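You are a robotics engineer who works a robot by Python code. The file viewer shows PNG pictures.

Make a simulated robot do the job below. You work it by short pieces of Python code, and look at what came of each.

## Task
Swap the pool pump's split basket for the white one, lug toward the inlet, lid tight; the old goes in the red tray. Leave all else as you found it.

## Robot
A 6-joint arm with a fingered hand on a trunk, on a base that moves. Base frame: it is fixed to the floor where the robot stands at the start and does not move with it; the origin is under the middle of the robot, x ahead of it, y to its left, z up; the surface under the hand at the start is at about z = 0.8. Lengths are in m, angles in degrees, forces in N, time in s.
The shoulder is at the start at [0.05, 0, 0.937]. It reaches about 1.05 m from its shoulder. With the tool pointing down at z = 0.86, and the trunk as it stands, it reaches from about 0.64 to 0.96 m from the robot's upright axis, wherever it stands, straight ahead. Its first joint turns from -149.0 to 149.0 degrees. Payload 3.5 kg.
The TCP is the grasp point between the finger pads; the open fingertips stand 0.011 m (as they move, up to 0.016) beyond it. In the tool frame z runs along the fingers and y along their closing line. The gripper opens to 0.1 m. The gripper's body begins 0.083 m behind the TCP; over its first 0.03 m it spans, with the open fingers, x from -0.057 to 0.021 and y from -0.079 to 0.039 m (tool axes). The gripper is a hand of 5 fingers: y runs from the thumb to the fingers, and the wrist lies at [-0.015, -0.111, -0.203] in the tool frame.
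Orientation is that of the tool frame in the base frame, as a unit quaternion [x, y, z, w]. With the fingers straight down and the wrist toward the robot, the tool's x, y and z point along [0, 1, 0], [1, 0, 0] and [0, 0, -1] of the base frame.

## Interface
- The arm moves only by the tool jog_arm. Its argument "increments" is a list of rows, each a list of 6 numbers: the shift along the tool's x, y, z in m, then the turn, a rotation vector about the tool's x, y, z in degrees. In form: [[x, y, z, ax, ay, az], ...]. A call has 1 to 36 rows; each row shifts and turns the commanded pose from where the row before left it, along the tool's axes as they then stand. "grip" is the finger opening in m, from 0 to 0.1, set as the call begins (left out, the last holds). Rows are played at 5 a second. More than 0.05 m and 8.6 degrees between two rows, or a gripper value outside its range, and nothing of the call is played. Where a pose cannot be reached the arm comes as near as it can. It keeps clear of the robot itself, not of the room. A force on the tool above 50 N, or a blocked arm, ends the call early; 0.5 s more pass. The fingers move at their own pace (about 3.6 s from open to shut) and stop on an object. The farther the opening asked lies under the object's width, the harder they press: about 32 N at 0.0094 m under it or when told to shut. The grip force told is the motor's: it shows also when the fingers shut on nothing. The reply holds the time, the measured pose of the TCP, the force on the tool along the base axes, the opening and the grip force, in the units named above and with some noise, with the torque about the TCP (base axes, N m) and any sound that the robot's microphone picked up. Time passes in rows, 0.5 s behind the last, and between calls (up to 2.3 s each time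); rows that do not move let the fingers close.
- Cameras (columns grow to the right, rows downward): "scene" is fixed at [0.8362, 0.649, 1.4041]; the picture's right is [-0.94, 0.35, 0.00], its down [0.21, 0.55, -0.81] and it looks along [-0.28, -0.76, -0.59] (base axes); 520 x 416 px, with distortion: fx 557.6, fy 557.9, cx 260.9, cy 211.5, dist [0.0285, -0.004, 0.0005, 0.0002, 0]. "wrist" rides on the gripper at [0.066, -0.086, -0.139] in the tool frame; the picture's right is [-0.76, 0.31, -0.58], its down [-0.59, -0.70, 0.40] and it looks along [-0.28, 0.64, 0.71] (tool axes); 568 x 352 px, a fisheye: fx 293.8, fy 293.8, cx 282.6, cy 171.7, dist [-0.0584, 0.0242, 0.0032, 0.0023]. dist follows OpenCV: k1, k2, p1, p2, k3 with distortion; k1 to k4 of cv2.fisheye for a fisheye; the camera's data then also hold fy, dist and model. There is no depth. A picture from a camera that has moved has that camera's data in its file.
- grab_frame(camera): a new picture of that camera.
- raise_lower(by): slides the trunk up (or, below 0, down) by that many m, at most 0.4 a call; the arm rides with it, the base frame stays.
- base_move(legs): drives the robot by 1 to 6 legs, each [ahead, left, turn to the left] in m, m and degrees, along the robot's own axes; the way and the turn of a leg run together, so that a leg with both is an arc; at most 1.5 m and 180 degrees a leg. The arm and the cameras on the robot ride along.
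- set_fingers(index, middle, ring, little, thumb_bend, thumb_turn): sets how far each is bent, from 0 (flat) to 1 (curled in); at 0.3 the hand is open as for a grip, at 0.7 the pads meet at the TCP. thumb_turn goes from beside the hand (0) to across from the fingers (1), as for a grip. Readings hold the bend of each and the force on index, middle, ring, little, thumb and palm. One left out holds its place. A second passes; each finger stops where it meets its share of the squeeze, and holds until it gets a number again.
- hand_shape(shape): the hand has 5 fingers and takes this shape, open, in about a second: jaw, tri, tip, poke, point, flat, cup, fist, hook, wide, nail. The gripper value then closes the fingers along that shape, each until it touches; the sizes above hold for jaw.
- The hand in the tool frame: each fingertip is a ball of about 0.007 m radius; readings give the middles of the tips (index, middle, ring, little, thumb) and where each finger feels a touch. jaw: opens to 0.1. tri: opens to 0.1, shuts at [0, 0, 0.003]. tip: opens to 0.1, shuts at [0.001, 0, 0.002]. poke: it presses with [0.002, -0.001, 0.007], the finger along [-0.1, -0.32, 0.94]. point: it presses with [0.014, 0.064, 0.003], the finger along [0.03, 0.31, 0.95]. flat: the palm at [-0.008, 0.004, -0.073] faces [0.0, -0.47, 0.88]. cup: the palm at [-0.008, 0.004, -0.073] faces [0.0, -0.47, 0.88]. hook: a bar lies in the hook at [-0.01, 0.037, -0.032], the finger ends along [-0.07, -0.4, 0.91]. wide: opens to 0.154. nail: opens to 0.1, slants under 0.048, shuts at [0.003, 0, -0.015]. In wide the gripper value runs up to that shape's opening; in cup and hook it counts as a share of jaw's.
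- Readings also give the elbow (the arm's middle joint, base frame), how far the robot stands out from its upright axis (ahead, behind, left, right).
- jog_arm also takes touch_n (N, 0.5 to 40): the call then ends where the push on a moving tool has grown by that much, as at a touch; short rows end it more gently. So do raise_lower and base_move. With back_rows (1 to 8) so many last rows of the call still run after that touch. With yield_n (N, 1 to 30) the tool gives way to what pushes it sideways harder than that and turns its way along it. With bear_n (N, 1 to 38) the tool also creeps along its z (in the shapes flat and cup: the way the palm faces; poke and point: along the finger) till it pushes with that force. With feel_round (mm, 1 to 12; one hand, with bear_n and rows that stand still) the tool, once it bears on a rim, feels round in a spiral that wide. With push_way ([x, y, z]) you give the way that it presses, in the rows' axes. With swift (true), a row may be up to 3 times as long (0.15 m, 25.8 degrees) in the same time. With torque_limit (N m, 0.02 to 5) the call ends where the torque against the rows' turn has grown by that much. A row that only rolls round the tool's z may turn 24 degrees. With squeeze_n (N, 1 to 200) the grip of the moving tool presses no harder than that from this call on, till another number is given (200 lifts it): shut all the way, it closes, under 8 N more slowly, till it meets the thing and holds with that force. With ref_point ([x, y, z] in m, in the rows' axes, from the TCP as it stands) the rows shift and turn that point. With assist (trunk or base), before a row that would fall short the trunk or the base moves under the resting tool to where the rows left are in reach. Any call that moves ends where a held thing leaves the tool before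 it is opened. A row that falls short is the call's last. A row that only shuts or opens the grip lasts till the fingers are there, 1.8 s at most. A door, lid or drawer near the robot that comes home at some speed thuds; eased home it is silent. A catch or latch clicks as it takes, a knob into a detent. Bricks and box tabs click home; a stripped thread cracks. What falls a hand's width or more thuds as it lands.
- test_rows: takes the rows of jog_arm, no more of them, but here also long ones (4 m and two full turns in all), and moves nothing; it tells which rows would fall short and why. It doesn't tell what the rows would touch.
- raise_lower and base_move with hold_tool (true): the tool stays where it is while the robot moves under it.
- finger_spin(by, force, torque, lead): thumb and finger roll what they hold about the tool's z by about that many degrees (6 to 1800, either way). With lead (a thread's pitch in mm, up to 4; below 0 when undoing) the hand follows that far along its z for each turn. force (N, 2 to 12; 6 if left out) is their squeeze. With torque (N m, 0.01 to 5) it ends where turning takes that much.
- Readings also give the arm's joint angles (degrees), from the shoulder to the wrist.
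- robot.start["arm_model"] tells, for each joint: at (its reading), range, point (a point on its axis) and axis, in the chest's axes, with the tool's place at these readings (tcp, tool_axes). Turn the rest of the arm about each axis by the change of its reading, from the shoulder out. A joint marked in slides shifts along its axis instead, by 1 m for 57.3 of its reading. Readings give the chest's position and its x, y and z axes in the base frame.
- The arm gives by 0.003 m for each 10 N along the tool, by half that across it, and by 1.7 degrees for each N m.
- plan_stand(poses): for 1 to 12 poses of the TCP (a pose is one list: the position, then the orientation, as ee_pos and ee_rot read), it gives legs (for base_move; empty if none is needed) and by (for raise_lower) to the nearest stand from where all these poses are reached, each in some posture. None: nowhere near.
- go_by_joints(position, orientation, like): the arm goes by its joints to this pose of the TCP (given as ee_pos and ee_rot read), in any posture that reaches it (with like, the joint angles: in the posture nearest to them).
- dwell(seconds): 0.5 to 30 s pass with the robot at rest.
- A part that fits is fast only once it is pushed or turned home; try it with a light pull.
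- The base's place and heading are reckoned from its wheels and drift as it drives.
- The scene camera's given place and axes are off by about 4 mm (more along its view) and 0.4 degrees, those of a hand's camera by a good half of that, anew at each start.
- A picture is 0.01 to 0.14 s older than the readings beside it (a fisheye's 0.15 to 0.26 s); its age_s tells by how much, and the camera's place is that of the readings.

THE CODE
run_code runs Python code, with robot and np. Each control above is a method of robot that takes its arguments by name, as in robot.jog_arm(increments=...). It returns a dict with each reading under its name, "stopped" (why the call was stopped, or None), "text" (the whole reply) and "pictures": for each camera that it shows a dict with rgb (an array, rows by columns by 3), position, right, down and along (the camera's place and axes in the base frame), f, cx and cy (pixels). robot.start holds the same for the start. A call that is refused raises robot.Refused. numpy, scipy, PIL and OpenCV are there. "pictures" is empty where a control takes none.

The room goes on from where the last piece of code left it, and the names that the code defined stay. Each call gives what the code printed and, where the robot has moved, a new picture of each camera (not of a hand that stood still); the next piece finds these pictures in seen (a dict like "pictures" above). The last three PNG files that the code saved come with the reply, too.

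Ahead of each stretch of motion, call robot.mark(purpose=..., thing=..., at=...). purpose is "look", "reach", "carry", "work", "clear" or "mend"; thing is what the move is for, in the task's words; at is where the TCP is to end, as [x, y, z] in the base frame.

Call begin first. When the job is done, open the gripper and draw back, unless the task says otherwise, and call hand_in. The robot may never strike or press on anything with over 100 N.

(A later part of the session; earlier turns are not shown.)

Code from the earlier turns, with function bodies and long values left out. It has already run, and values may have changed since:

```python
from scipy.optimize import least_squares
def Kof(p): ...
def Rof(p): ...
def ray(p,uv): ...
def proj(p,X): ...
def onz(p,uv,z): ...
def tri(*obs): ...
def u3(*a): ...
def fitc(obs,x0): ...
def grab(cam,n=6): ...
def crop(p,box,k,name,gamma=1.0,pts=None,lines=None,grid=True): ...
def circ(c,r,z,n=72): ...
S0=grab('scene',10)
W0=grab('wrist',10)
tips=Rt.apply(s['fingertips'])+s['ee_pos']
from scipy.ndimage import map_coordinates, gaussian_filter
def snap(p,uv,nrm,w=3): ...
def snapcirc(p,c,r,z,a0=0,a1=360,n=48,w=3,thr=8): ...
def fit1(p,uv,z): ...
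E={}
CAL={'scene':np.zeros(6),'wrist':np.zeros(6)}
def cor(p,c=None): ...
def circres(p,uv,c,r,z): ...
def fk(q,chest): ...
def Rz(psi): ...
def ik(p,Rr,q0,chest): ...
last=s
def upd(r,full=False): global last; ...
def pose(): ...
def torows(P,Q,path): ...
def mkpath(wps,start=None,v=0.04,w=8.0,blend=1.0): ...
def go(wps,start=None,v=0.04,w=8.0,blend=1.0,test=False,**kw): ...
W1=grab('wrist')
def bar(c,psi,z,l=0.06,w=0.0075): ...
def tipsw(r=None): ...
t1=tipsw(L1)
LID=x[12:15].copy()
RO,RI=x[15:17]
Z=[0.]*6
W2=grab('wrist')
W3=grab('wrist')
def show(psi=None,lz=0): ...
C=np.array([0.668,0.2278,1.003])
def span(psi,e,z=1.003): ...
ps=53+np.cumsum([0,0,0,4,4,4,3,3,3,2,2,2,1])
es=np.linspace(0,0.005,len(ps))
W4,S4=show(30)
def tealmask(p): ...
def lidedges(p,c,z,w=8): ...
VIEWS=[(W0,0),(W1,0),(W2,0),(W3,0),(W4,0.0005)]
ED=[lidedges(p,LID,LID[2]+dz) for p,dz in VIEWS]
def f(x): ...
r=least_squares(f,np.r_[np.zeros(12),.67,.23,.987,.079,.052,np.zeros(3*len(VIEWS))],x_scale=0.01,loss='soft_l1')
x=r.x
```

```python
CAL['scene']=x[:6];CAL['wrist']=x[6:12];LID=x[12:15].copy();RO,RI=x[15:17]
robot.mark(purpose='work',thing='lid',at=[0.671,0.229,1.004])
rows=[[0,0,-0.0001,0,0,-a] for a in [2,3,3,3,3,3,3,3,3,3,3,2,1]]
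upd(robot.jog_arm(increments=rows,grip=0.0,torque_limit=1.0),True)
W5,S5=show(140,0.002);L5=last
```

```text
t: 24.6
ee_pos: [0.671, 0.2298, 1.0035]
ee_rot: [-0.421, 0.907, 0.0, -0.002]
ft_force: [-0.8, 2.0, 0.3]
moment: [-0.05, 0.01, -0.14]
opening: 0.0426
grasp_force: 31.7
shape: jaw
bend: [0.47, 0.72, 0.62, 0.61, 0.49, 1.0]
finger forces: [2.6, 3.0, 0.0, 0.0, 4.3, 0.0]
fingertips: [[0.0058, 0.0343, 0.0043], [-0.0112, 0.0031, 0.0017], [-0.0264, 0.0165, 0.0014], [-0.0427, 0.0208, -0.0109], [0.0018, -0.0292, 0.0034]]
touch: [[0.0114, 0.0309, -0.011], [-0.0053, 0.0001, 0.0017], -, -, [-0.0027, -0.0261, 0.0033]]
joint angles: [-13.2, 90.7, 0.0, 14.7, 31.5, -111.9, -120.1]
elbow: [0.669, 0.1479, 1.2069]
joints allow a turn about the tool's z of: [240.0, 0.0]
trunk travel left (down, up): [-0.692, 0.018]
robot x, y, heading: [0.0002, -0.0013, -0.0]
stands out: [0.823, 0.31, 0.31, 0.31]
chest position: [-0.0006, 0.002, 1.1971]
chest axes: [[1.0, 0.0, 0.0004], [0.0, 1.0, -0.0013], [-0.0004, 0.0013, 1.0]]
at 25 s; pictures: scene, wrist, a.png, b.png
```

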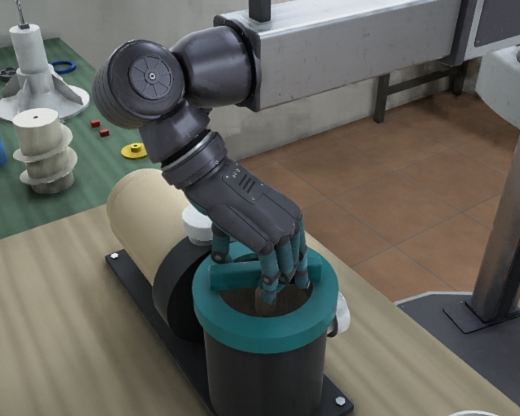

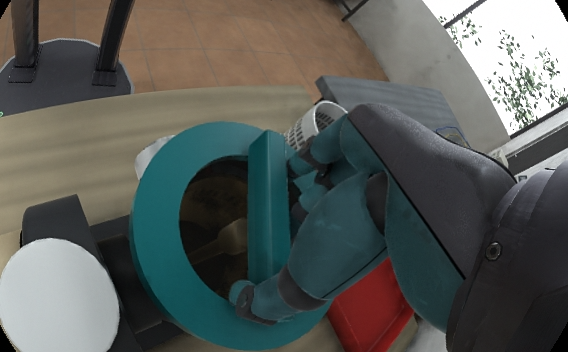

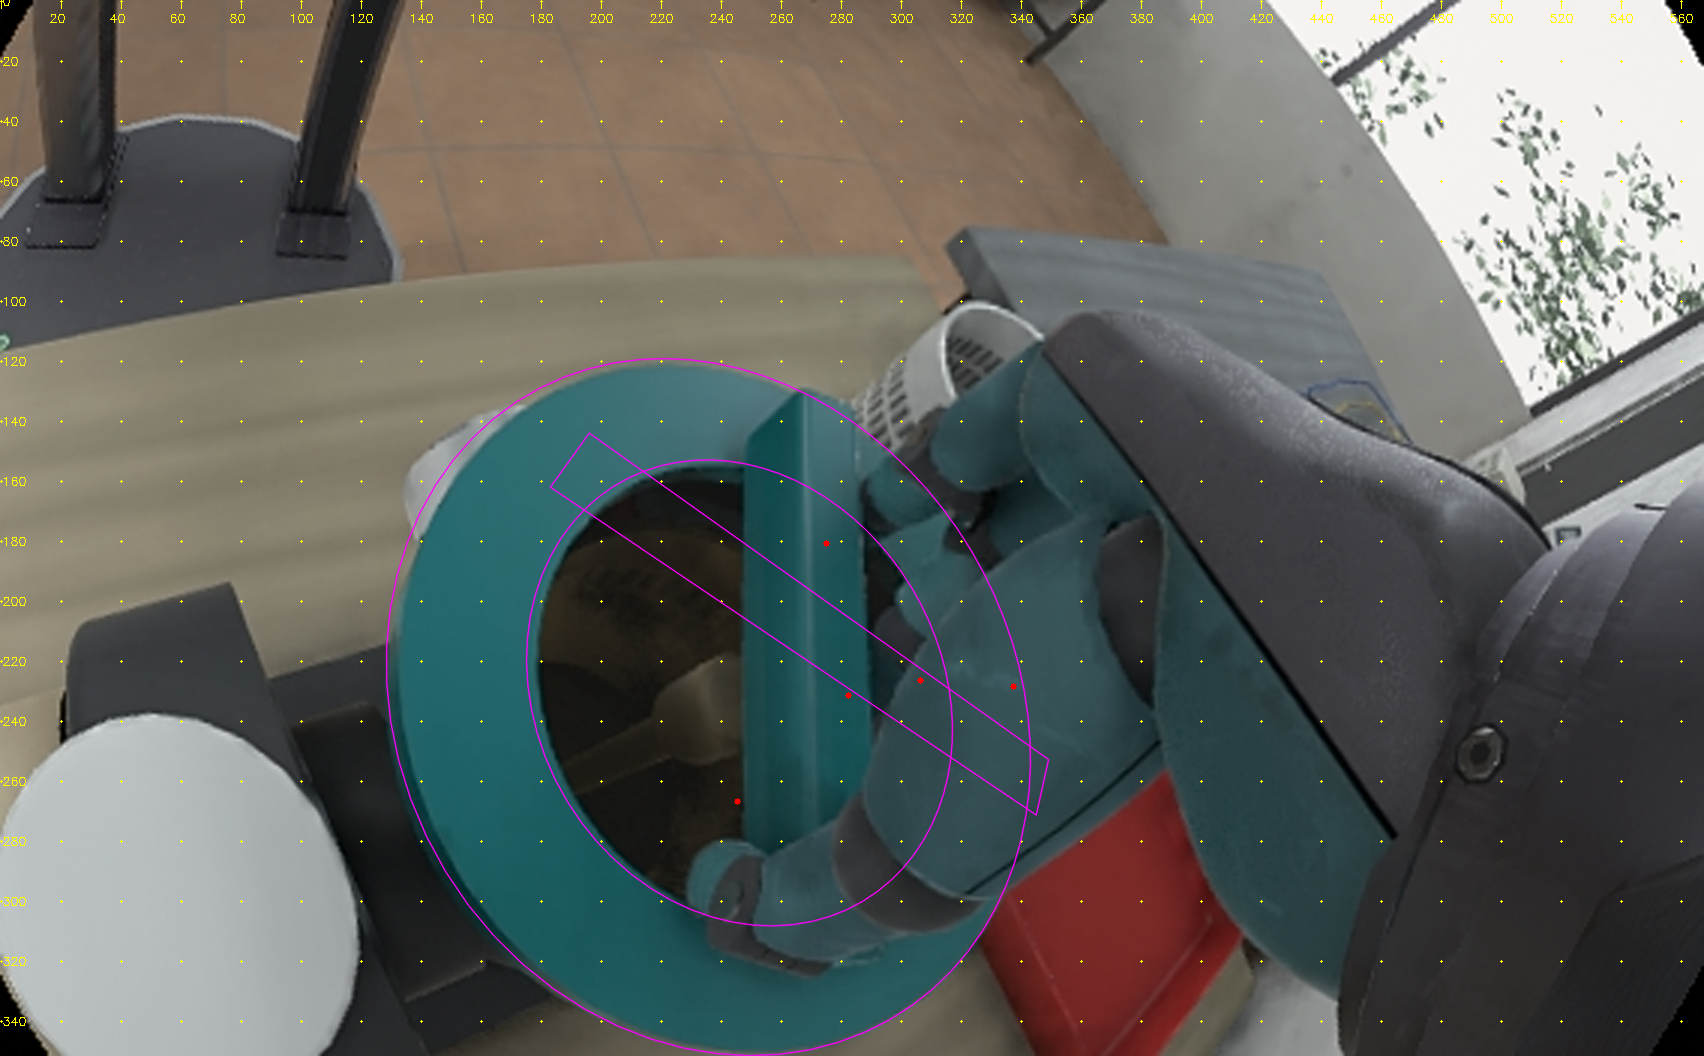

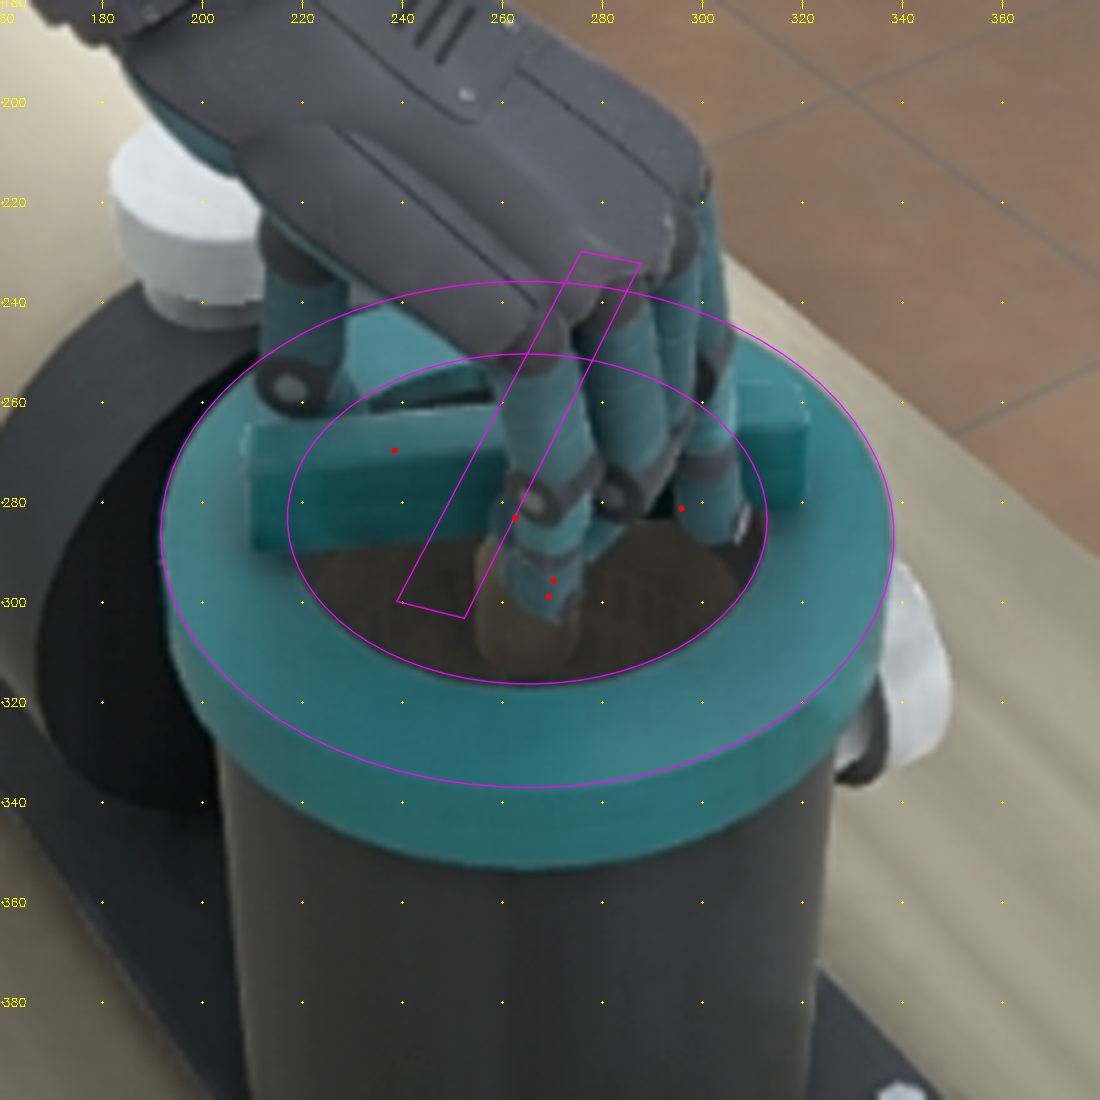

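```python
X=onz(cor(S5),[[210,289.5],[319,282]],0.9905);d=X[1]-X[0];print(X,np.degrees(np.arctan2(d[1],d[0]))-90)
X=onz(cor(W5),[[267.5,131],[270.5,272]],1.015);d=X[0]-X[1];print(X,np.degrees(np.arctan2(d[1],d[0]))-90)
c=np.array([0.6685,0.228])
wps=[([0.671,0.2295,1.004],Rz(125)),([*c,1.04],Rz(100)),([*c,1.04],Rz(0)),([*c,1.04],Rz(-102))]
go(wps,w=8.4,test=True)
```

```text
[[0.7271 0.2182 0.9905]
 [0.614  0.2492 0.9905]] 74.70117116637584
[[0.6124 0.2396 1.015 ]
 [0.6985 0.215  1.015 ]] 73.9993793639718
31 would fall short: row 5, 6, 7, 8, 9, 10, 11, 12, 13, 14, 15, 16, 17, 18, 19, 20, 21, 22, 23, 24, 25, 26, 27, 28, 29, 30 (row 5: the arm would meet the robot's body; short by 0.011 m and 8.0 degrees; no clear posture reaches the last pose from here; it does with the base 0.071 m ahead and 0.071 to the left; it does with the tool turned by [15.0, -3.0, 0.0] degrees about the base axes; with assist the robot looks for a place from which the rows are in reach)
fingertips at the last pose, as now bent (base frame): [[0.667, 0.194, 1.036], [0.658, 0.227, 1.038], [0.64, 0.217, 1.039], [0.624, 0.216, 1.051], [0.677, 0.256, 1.037]]
at 25 s; pictures: scene, wrist
```

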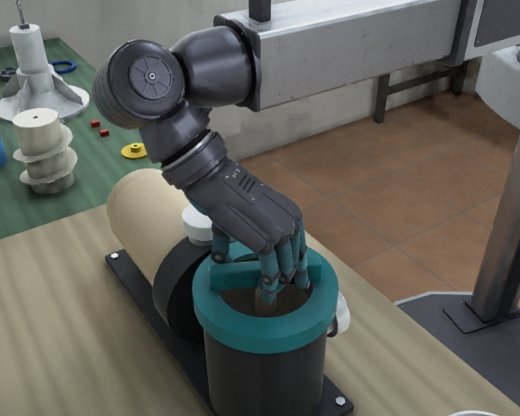

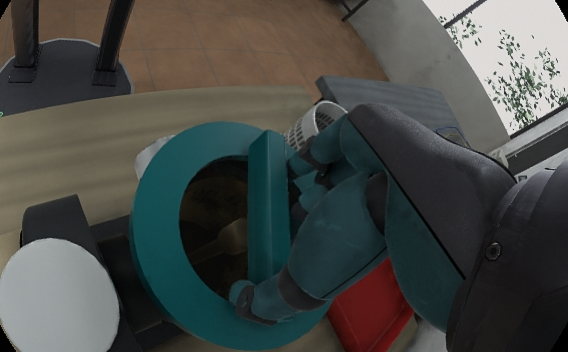

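```python
for end in [-95,-102]:
    wps=[([*c,1.004],Rz(85)),([*c,1.036],Rz(50)),([*c,1.036],Rz(-55)),([*c,1.005],Rz(end))]
    go(wps,w=8.4,test=True)
```

```text
30 every row is in reach
fingertips at the last pose, as now bent (base frame): [[0.671, 0.194, 1.001], [0.658, 0.226, 1.003], [0.641, 0.214, 1.004], [0.626, 0.211, 1.016], [0.674, 0.257, 1.003]]
31 every row is in reach
fingertips at the last pose, as now bent (base frame): [[0.667, 0.194, 1.001], [0.658, 0.227, 1.003], [0.639, 0.217, 1.004], [0.624, 0.216, 1.016], [0.677, 0.256, 1.003]]
at 25 s; pictures: scene, wrist
```

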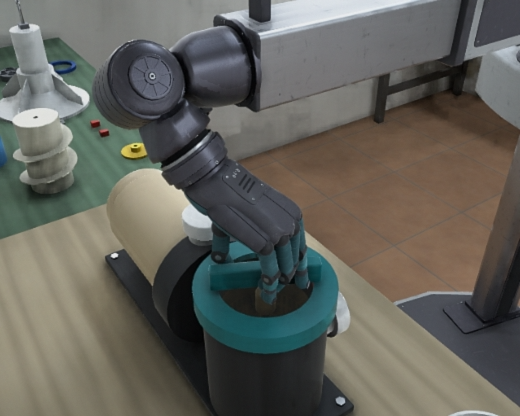

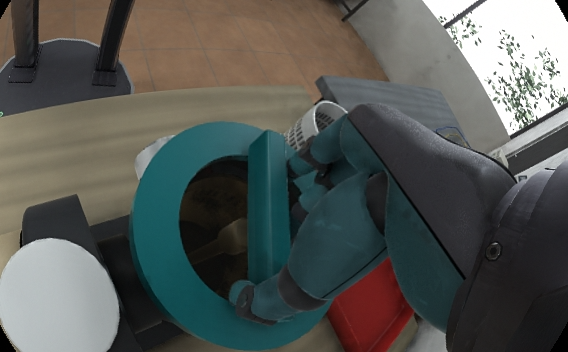

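```python
robot.mark(purpose='reach',thing='lid',at=[0.668,0.228,1.005])
st=(np.array([0.671,0.2295,1.0038]),Rz(140))
wps=[([*c,1.005],Rz(85)),([*c,1.037],Rz(50)),([*c,1.037],Rz(-60)),([*c,1.005],Rz(-103))]
go(wps,start=st,w=8.4,grip=0.055)
print(last['text'])
W6,S6=show(74.5,0.001);L6=last
```

```text
t 31.2 pos [0.6703 0.2289 1.0053] ypr [-103.     0.1   -0.1] F [-0.6, -0.9, 1.0] M [0.01, -0.03, 0.02] open 0.0574 gf 0.0 ff [0.0, 0.1, 0.1, 0.1, 0.0, 0.0] stop None
   > joints allow a turn about the tool's z of: [0.0, -250.0]
t: 31.2
ee_pos: [0.6703, 0.2289, 1.0053]
ee_rot: [0.994, -0.113, -0.001, -0.001]
ft_force: [-0.6, -0.9, 1.0]
moment: [0.01, -0.03, 0.02]
opening: 0.0574
grasp_force: 0.0
shape: jaw
bend: [0.48, 0.48, 0.48, 0.48, 0.47, 1.0]
finger forces: [0.0, 0.1, 0.1, 0.1, 0.0, 0.0]
fingertips: [[0.0062, 0.0351, 0.0033], [-0.0109, 0.0351, 0.0023], [-0.0284, 0.0351, -0.0001], [-0.043, 0.036, -0.0131], [0.0003, -0.0366, 0.0027]]
joint angles: [-28.2, 90.9, 0.0, 13.5, -29.6, -114.2, 124.5]
elbow: [0.5894, 0.2887, 1.2053]
joints allow a turn about the tool's z of: [0.0, -250.0]
trunk travel left (down, up): [-0.692, 0.018]
robot x, y, heading: [0.0002, -0.0013, -0.0]
stands out: [0.777, 0.31, 0.4, 0.31]
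chest position: [-0.0008, 0.002, 1.1971]
chest axes: [[1.0, 0.0, 0.0005], [0.0, 1.0, -0.0014], [-0.0005, 0.0014, 1.0]]
at 31 s; pictures: scene, wrist, a.png, b.png
```

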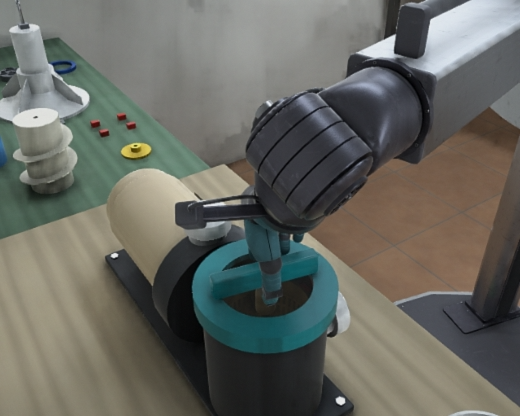

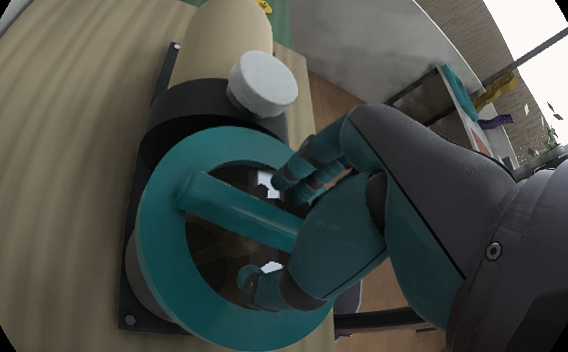

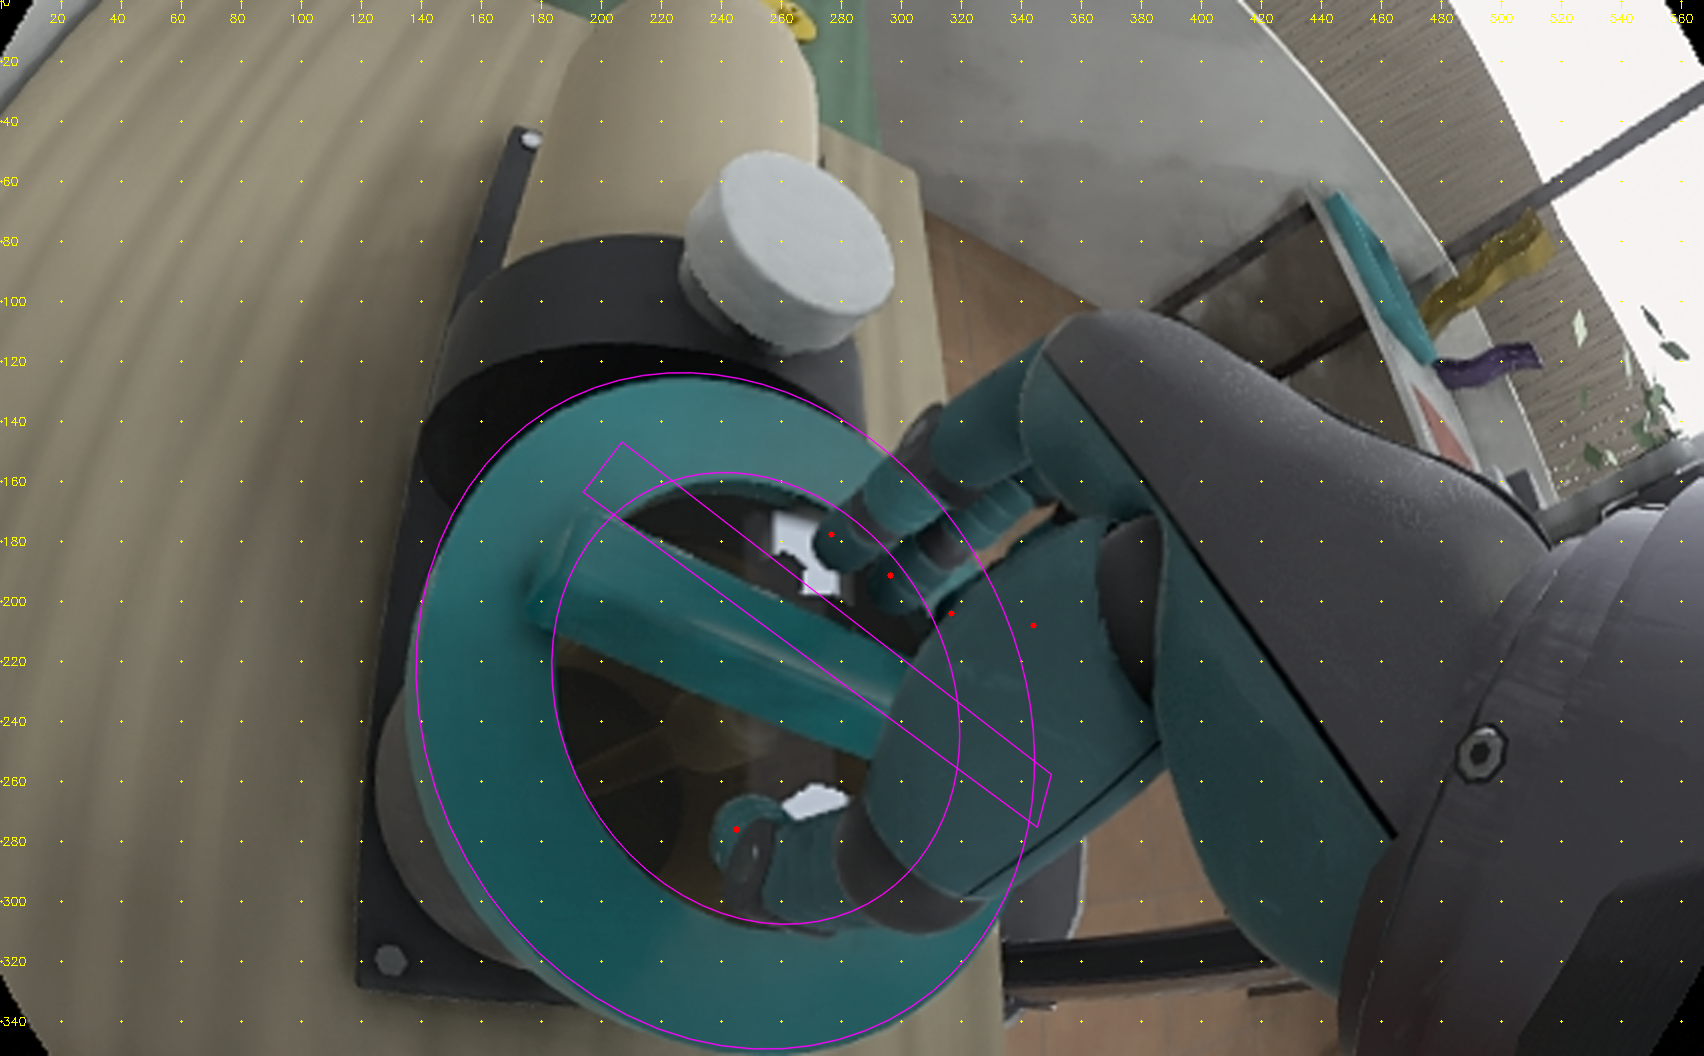

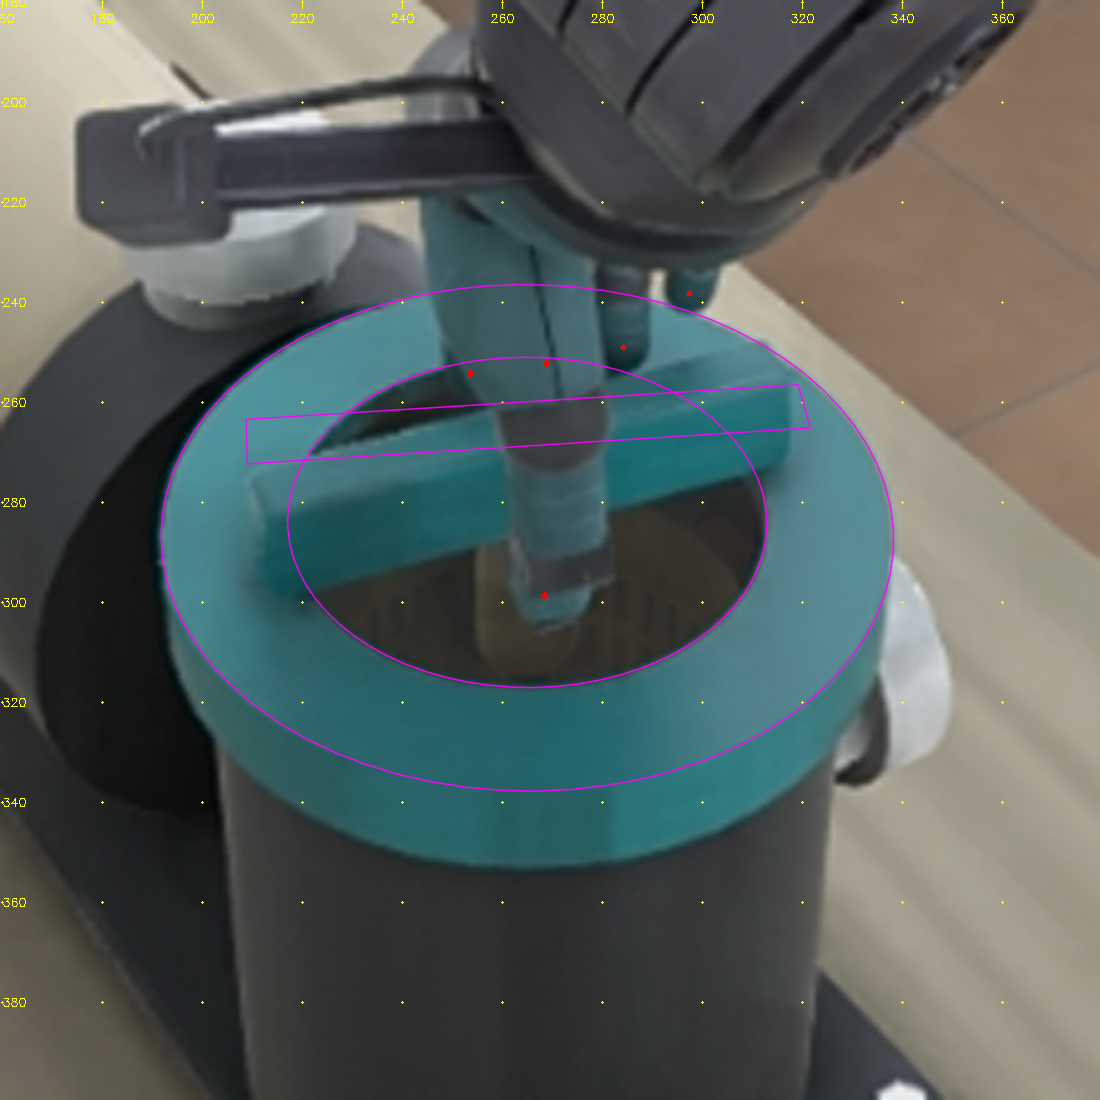

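```python
X=onz(cor(S6),[[214,299.5],[317,272]],0.9905);d=X[1]-X[0];print(X,np.degrees(np.arctan2(d[1],d[0]))-90)
st=(np.array([0.6695,0.2282,1.005]),Rz(-103))
rows=mkpath([([0.6688,0.228,1.0045],Rz(-91))],start=st,w=4)
upd(robot.jog_arm(increments=rows+[Z]*3,grip=0.0),True)
robot.mark(purpose='work',thing='lid',at=[0.668,0.228,1.008])
upd(robot.jog_arm(increments=[[0,0,-0.0003,0,0,-a] for a in [4,7,8,8,8,8,8,8,8,8,7,4]]+[Z]*2,torque_limit=1.0),True)
W7,S7=show(-5,0.002);L7=last
```

```text
[[0.7276 0.234  0.9905]
 [0.6091 0.2339 0.9905]] -269.9617867380904
t: 33.5
ee_pos: [0.6674, 0.2279, 1.0043]
ee_rot: [1.0, -0.01, -0.001, 0.0]
ft_force: [0.7, -1.5, 0.0]
mean force: [-0.2, -1.35, 0.41]
moment: [0.0, 0.04, 0.12]
opening: 0.014
grasp_force: 31.9
shape: jaw
bend: [0.65, 0.65, 0.65, 0.66, 0.65, 1.0]
finger forces: [1.9, 2.0, 1.1, 2.1, 5.5, 0.1]
fingertips: [[0.006, 0.0133, 0.0028], [-0.011, 0.0137, 0.0033], [-0.0285, 0.0135, 0.0007], [-0.0426, 0.0126, -0.0114], [-0.0004, -0.0138, 0.0033]]
touch: [[0.0066, 0.0078, 0.0035], [-0.0101, 0.0082, 0.004], [-0.0282, 0.0079, 0.0004], [-0.0424, 0.0085, -0.0104], [0.0002, -0.008, 0.0031]]
joint angles: [-29.1, 90.9, 0.0, 12.3, -33.1, -108.4, 114.4]
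elbow: [0.5682, 0.2917, 1.2056]
joints allow a turn about the tool's z of: [10.0, -230.0]
trunk travel left (down, up): [-0.692, 0.018]
robot x, y, heading: [0.0002, -0.0013, -0.0]
stands out: [0.756, 0.31, 0.401, 0.31]
chest position: [-0.0009, 0.0019, 1.1971]
chest axes: [[1.0, 0.0, 0.0006], [0.0, 1.0, -0.0013], [-0.0006, 0.0013, 1.0]]
t: 36.6
ee_pos: [0.6679, 0.2293, 1.0039]
ee_rot: [0.74, 0.673, 0.0, 0.001]
ft_force: [-4.5, 0.8, -6.1]
mean force: [-5.0, 0.73, -5.84]
moment: [0.03, 0.03, -0.1]
opening: 0.008
grasp_force: 31.5
shape: jaw
bend: [0.65, 0.68, 0.71, 0.7, 0.65, 1.0]
finger forces: [16.9, 8.2, 1.8, 0.0, 31.7, 0.1]
fingertips: [[0.0036, 0.0138, 0.0031], [-0.0103, 0.0097, 0.0038], [-0.0262, 0.0071, -0.001], [-0.0431, 0.0079, -0.0123], [0.0019, -0.012, 0.0023]]
touch: [[0.005, 0.0099, 0.0031], [-0.0108, 0.0058, 0.0031], [-0.0267, 0.0022, -0.0009], -, [0.0011, -0.0076, 0.0015]]
joint angles: [-23.7, 91.2, 0.0, 4.2, -19.8, -59.5, 34.3]
elbow: [0.4638, 0.1848, 1.2101]
joints allow a turn about the tool's z of: [100.0, -150.0]
trunk travel left (down, up): [-0.692, 0.018]
robot x, y, heading: [0.0002, -0.0013, -0.0]
stands out: [0.716, 0.31, 0.323, 0.31]
chest position: [-0.0009, 0.0021, 1.1971]
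chest axes: [[1.0, 0.0, 0.0006], [0.0, 1.0, -0.0014], [-0.0006, 0.0014, 1.0]]
at 37 s; pictures: scene, wrist, a.png, b.png
```

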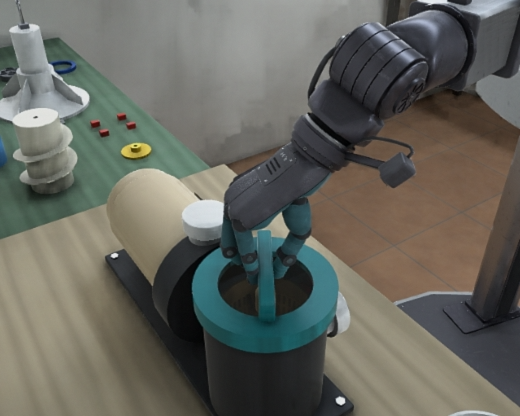

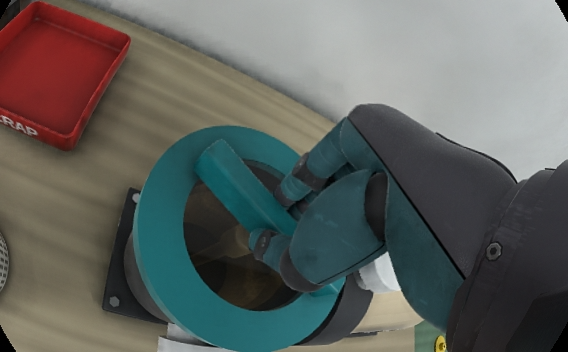

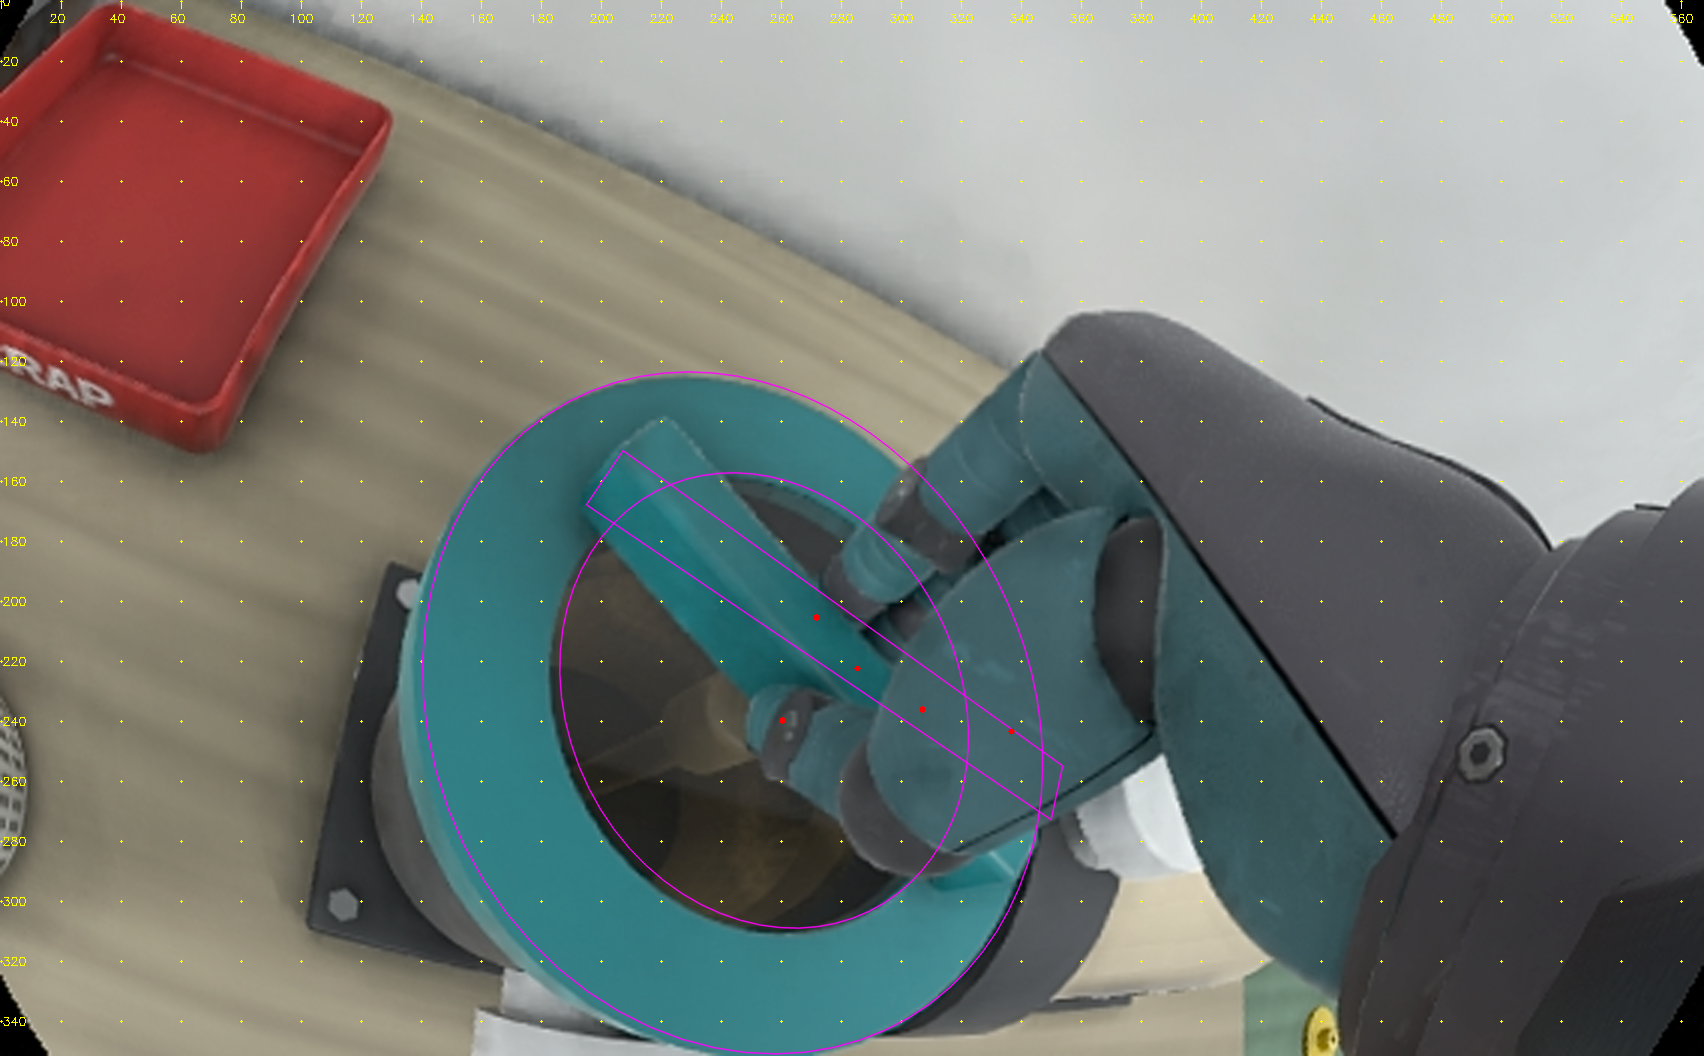

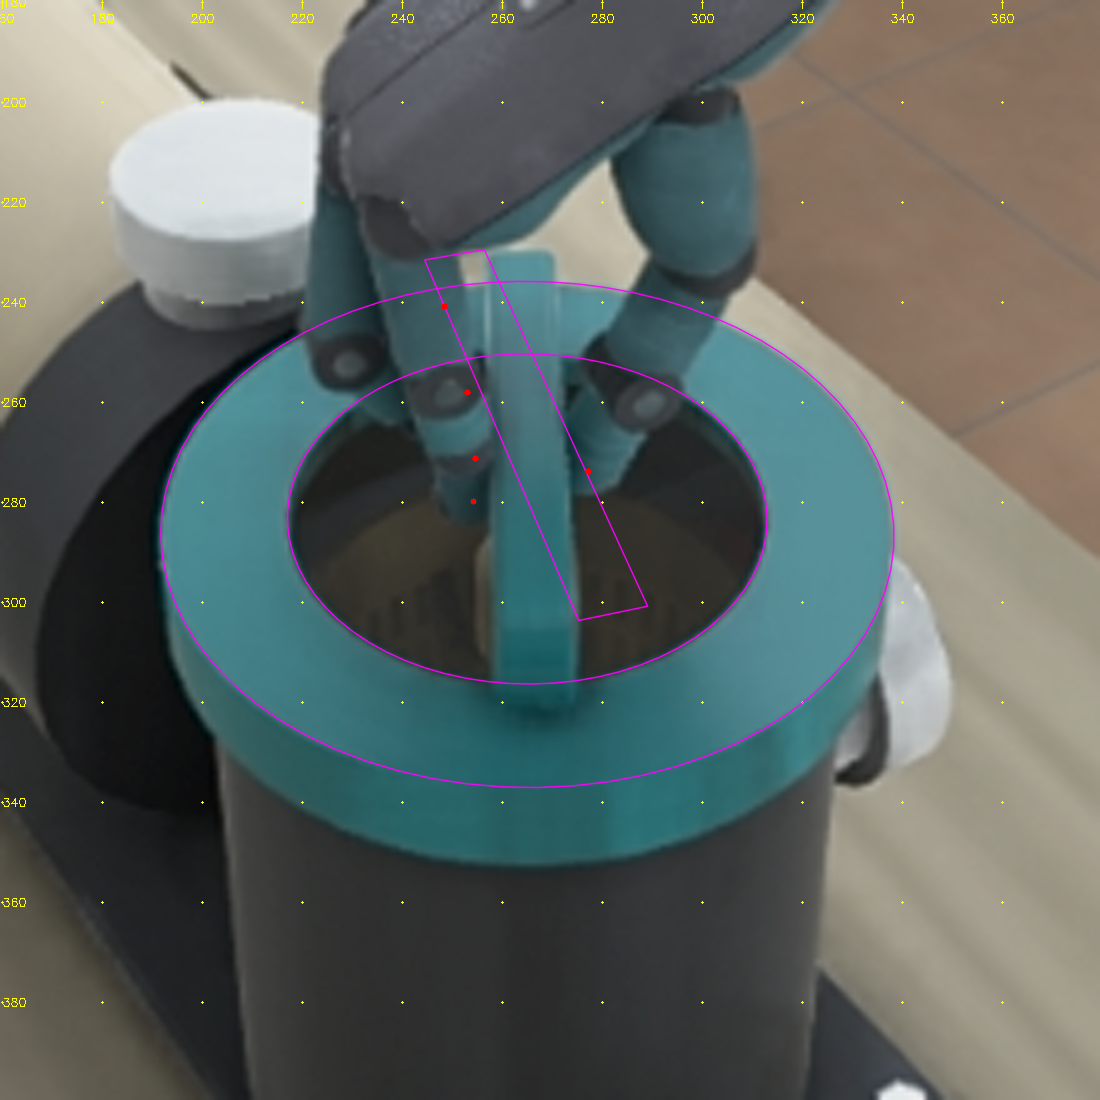

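```python
rows=[[0,-0.0003*(i<3),-0.0001,0,0,-a] for i,a in enumerate([4,7,8,8,8,8,8,8,8,8,8,7,4])]+[Z]*2
upd(robot.jog_arm(increments=rows,torque_limit=1.0),True)
W8,S8=show(75,0.003);L8=last
```

```text
t: 39.7
ee_pos: [0.6682, 0.2285, 1.0072]
ee_rot: [0.011, 1.0, 0.0, 0.002]
ft_force: [-2.0, -1.5, -7.4]
mean force: [-2.5, -1.67, -7.09]
moment: [0.01, -0.02, -0.09]
opening: 0.0081
grasp_force: 31.8
shape: jaw
bend: [0.65, 0.67, 0.7, 0.71, 0.65, 1.0]
finger forces: [16.5, 8.8, 4.1, 0.0, 31.7, 0.0]
fingertips: [[0.0037, 0.0131, 0.0028], [-0.0109, 0.0108, 0.0024], [-0.0268, 0.0077, -0.0007], [-0.0419, 0.0085, -0.0125], [0.0012, -0.0121, 0.0019]]
touch: [[0.0042, 0.0103, 0.0031], [-0.0099, 0.0068, 0.003], [-0.0257, 0.0035, -0.0014], -, [0.0003, -0.0079, 0.0019]]
joint angles: [-10.4, 91.1, 0.0, 9.2, 36.4, -83.8, -80.1]
elbow: [0.5807, 0.0969, 1.2072]
joints allow a turn about the tool's z of: [190.0, -50.0]
trunk travel left (down, up): [-0.692, 0.018]
robot x, y, heading: [0.0002, -0.0013, -0.0]
stands out: [0.73, 0.31, 0.31, 0.31]
chest position: [-0.0004, 0.0016, 1.1971]
chest axes: [[1.0, -0.0001, 0.0002], [0.0001, 1.0, -0.001], [-0.0002, 0.001, 1.0]]
at 40 s; pictures: scene, wrist, a.png, b.png
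```

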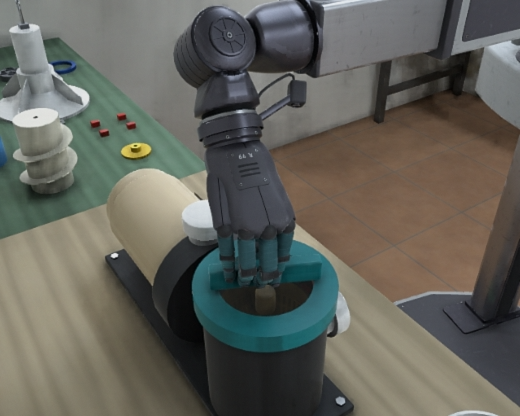

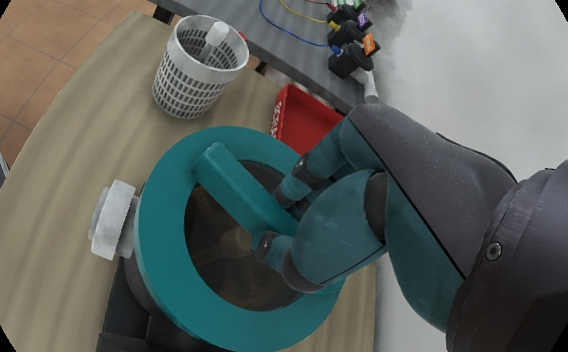

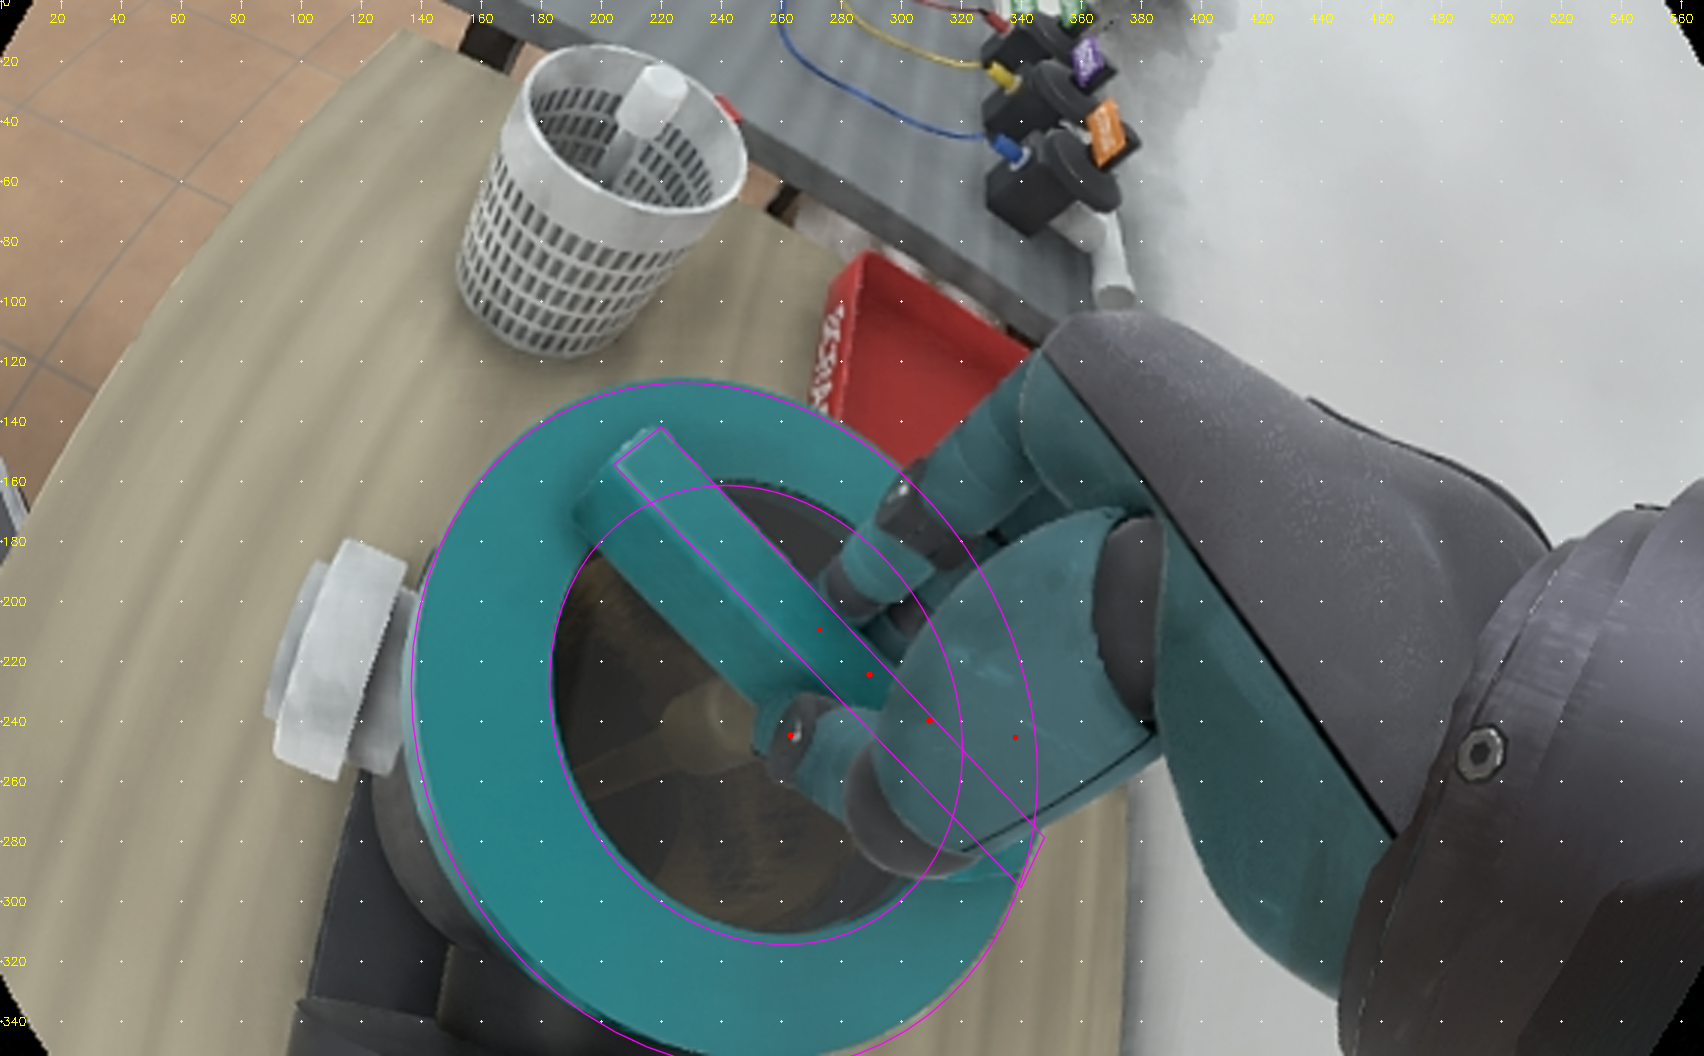

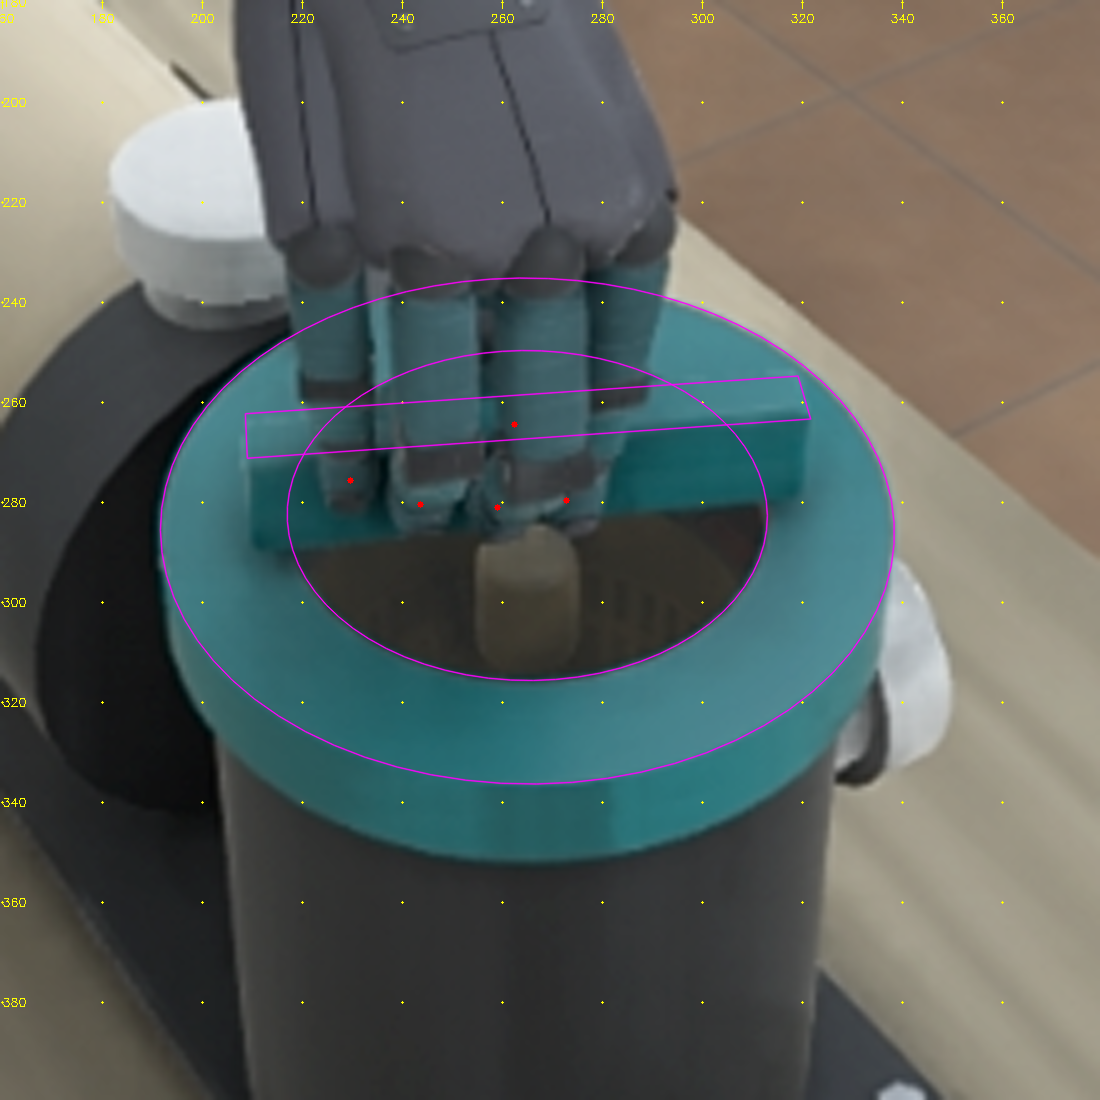

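```python
rows=[[0,0,-0.00003,0,0,-a] for i,a in enumerate([4,8,8,8,8,8,5])]+[Z]*2
t=robot.test_rows(increments=rows)['text'];print(t)
if t.startswith('every'):
    upd(robot.jog_arm(increments=rows,torque_limit=1.0),True)
    W9,S9=show(124,0.004);L9=last
```

```text
every row is in reach
fingertips at the last pose, as now bent (base frame): [[0.656, 0.234, 1.007], [0.667, 0.244, 1.007], [0.68, 0.254, 1.011], [0.69, 0.265, 1.022], [0.676, 0.22, 1.007]]
t: 41.6
ee_pos: [0.6674, 0.2266, 1.0067]
ee_rot: [-0.407, 0.914, 0.003, 0.001]
ft_force: [-3.6, -1.3, -7.6]
mean force: [-3.39, -2.67, -7.91]
moment: [0.0, -0.02, -0.14]
opening: 0.0083
grasp_force: 32.1
shape: jaw
bend: [0.66, 0.67, 0.69, 0.71, 0.65, 1.0]
finger forces: [16.9, 7.6, 5.3, 0.4, 30.1, 0.0]
fingertips: [[0.0073, 0.0131, 0.0024], [-0.0122, 0.0109, 0.0031], [-0.0261, 0.0087, -0.0011], [-0.0419, 0.0085, -0.0125], [-0.0007, -0.0129, 0.0019]]
touch: [[0.0082, 0.0093, 0.0027], [-0.012, 0.0076, 0.0026], [-0.0252, 0.0053, -0.0014], [-0.0409, 0.0023, -0.0104], [-0.0011, -0.0081, 0.0023]]
joint angles: [-12.9, 91.0, 0.0, 14.3, 32.2, -111.2, -118.7]
elbow: [0.6634, 0.1384, 1.2069]
joints allow a turn about the tool's z of: [240.0, 0.0]
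trunk travel left (down, up): [-0.692, 0.018]
robot x, y, heading: [0.0001, -0.0013, -0.0]
stands out: [0.817, 0.31, 0.31, 0.31]
chest position: [-0.0004, 0.0016, 1.1971]
chest axes: [[1.0, -0.0001, 0.0001], [0.0001, 1.0, -0.001], [-0.0001, 0.001, 1.0]]
at 42 s; pictures: scene, wrist, a.png, b.png
```

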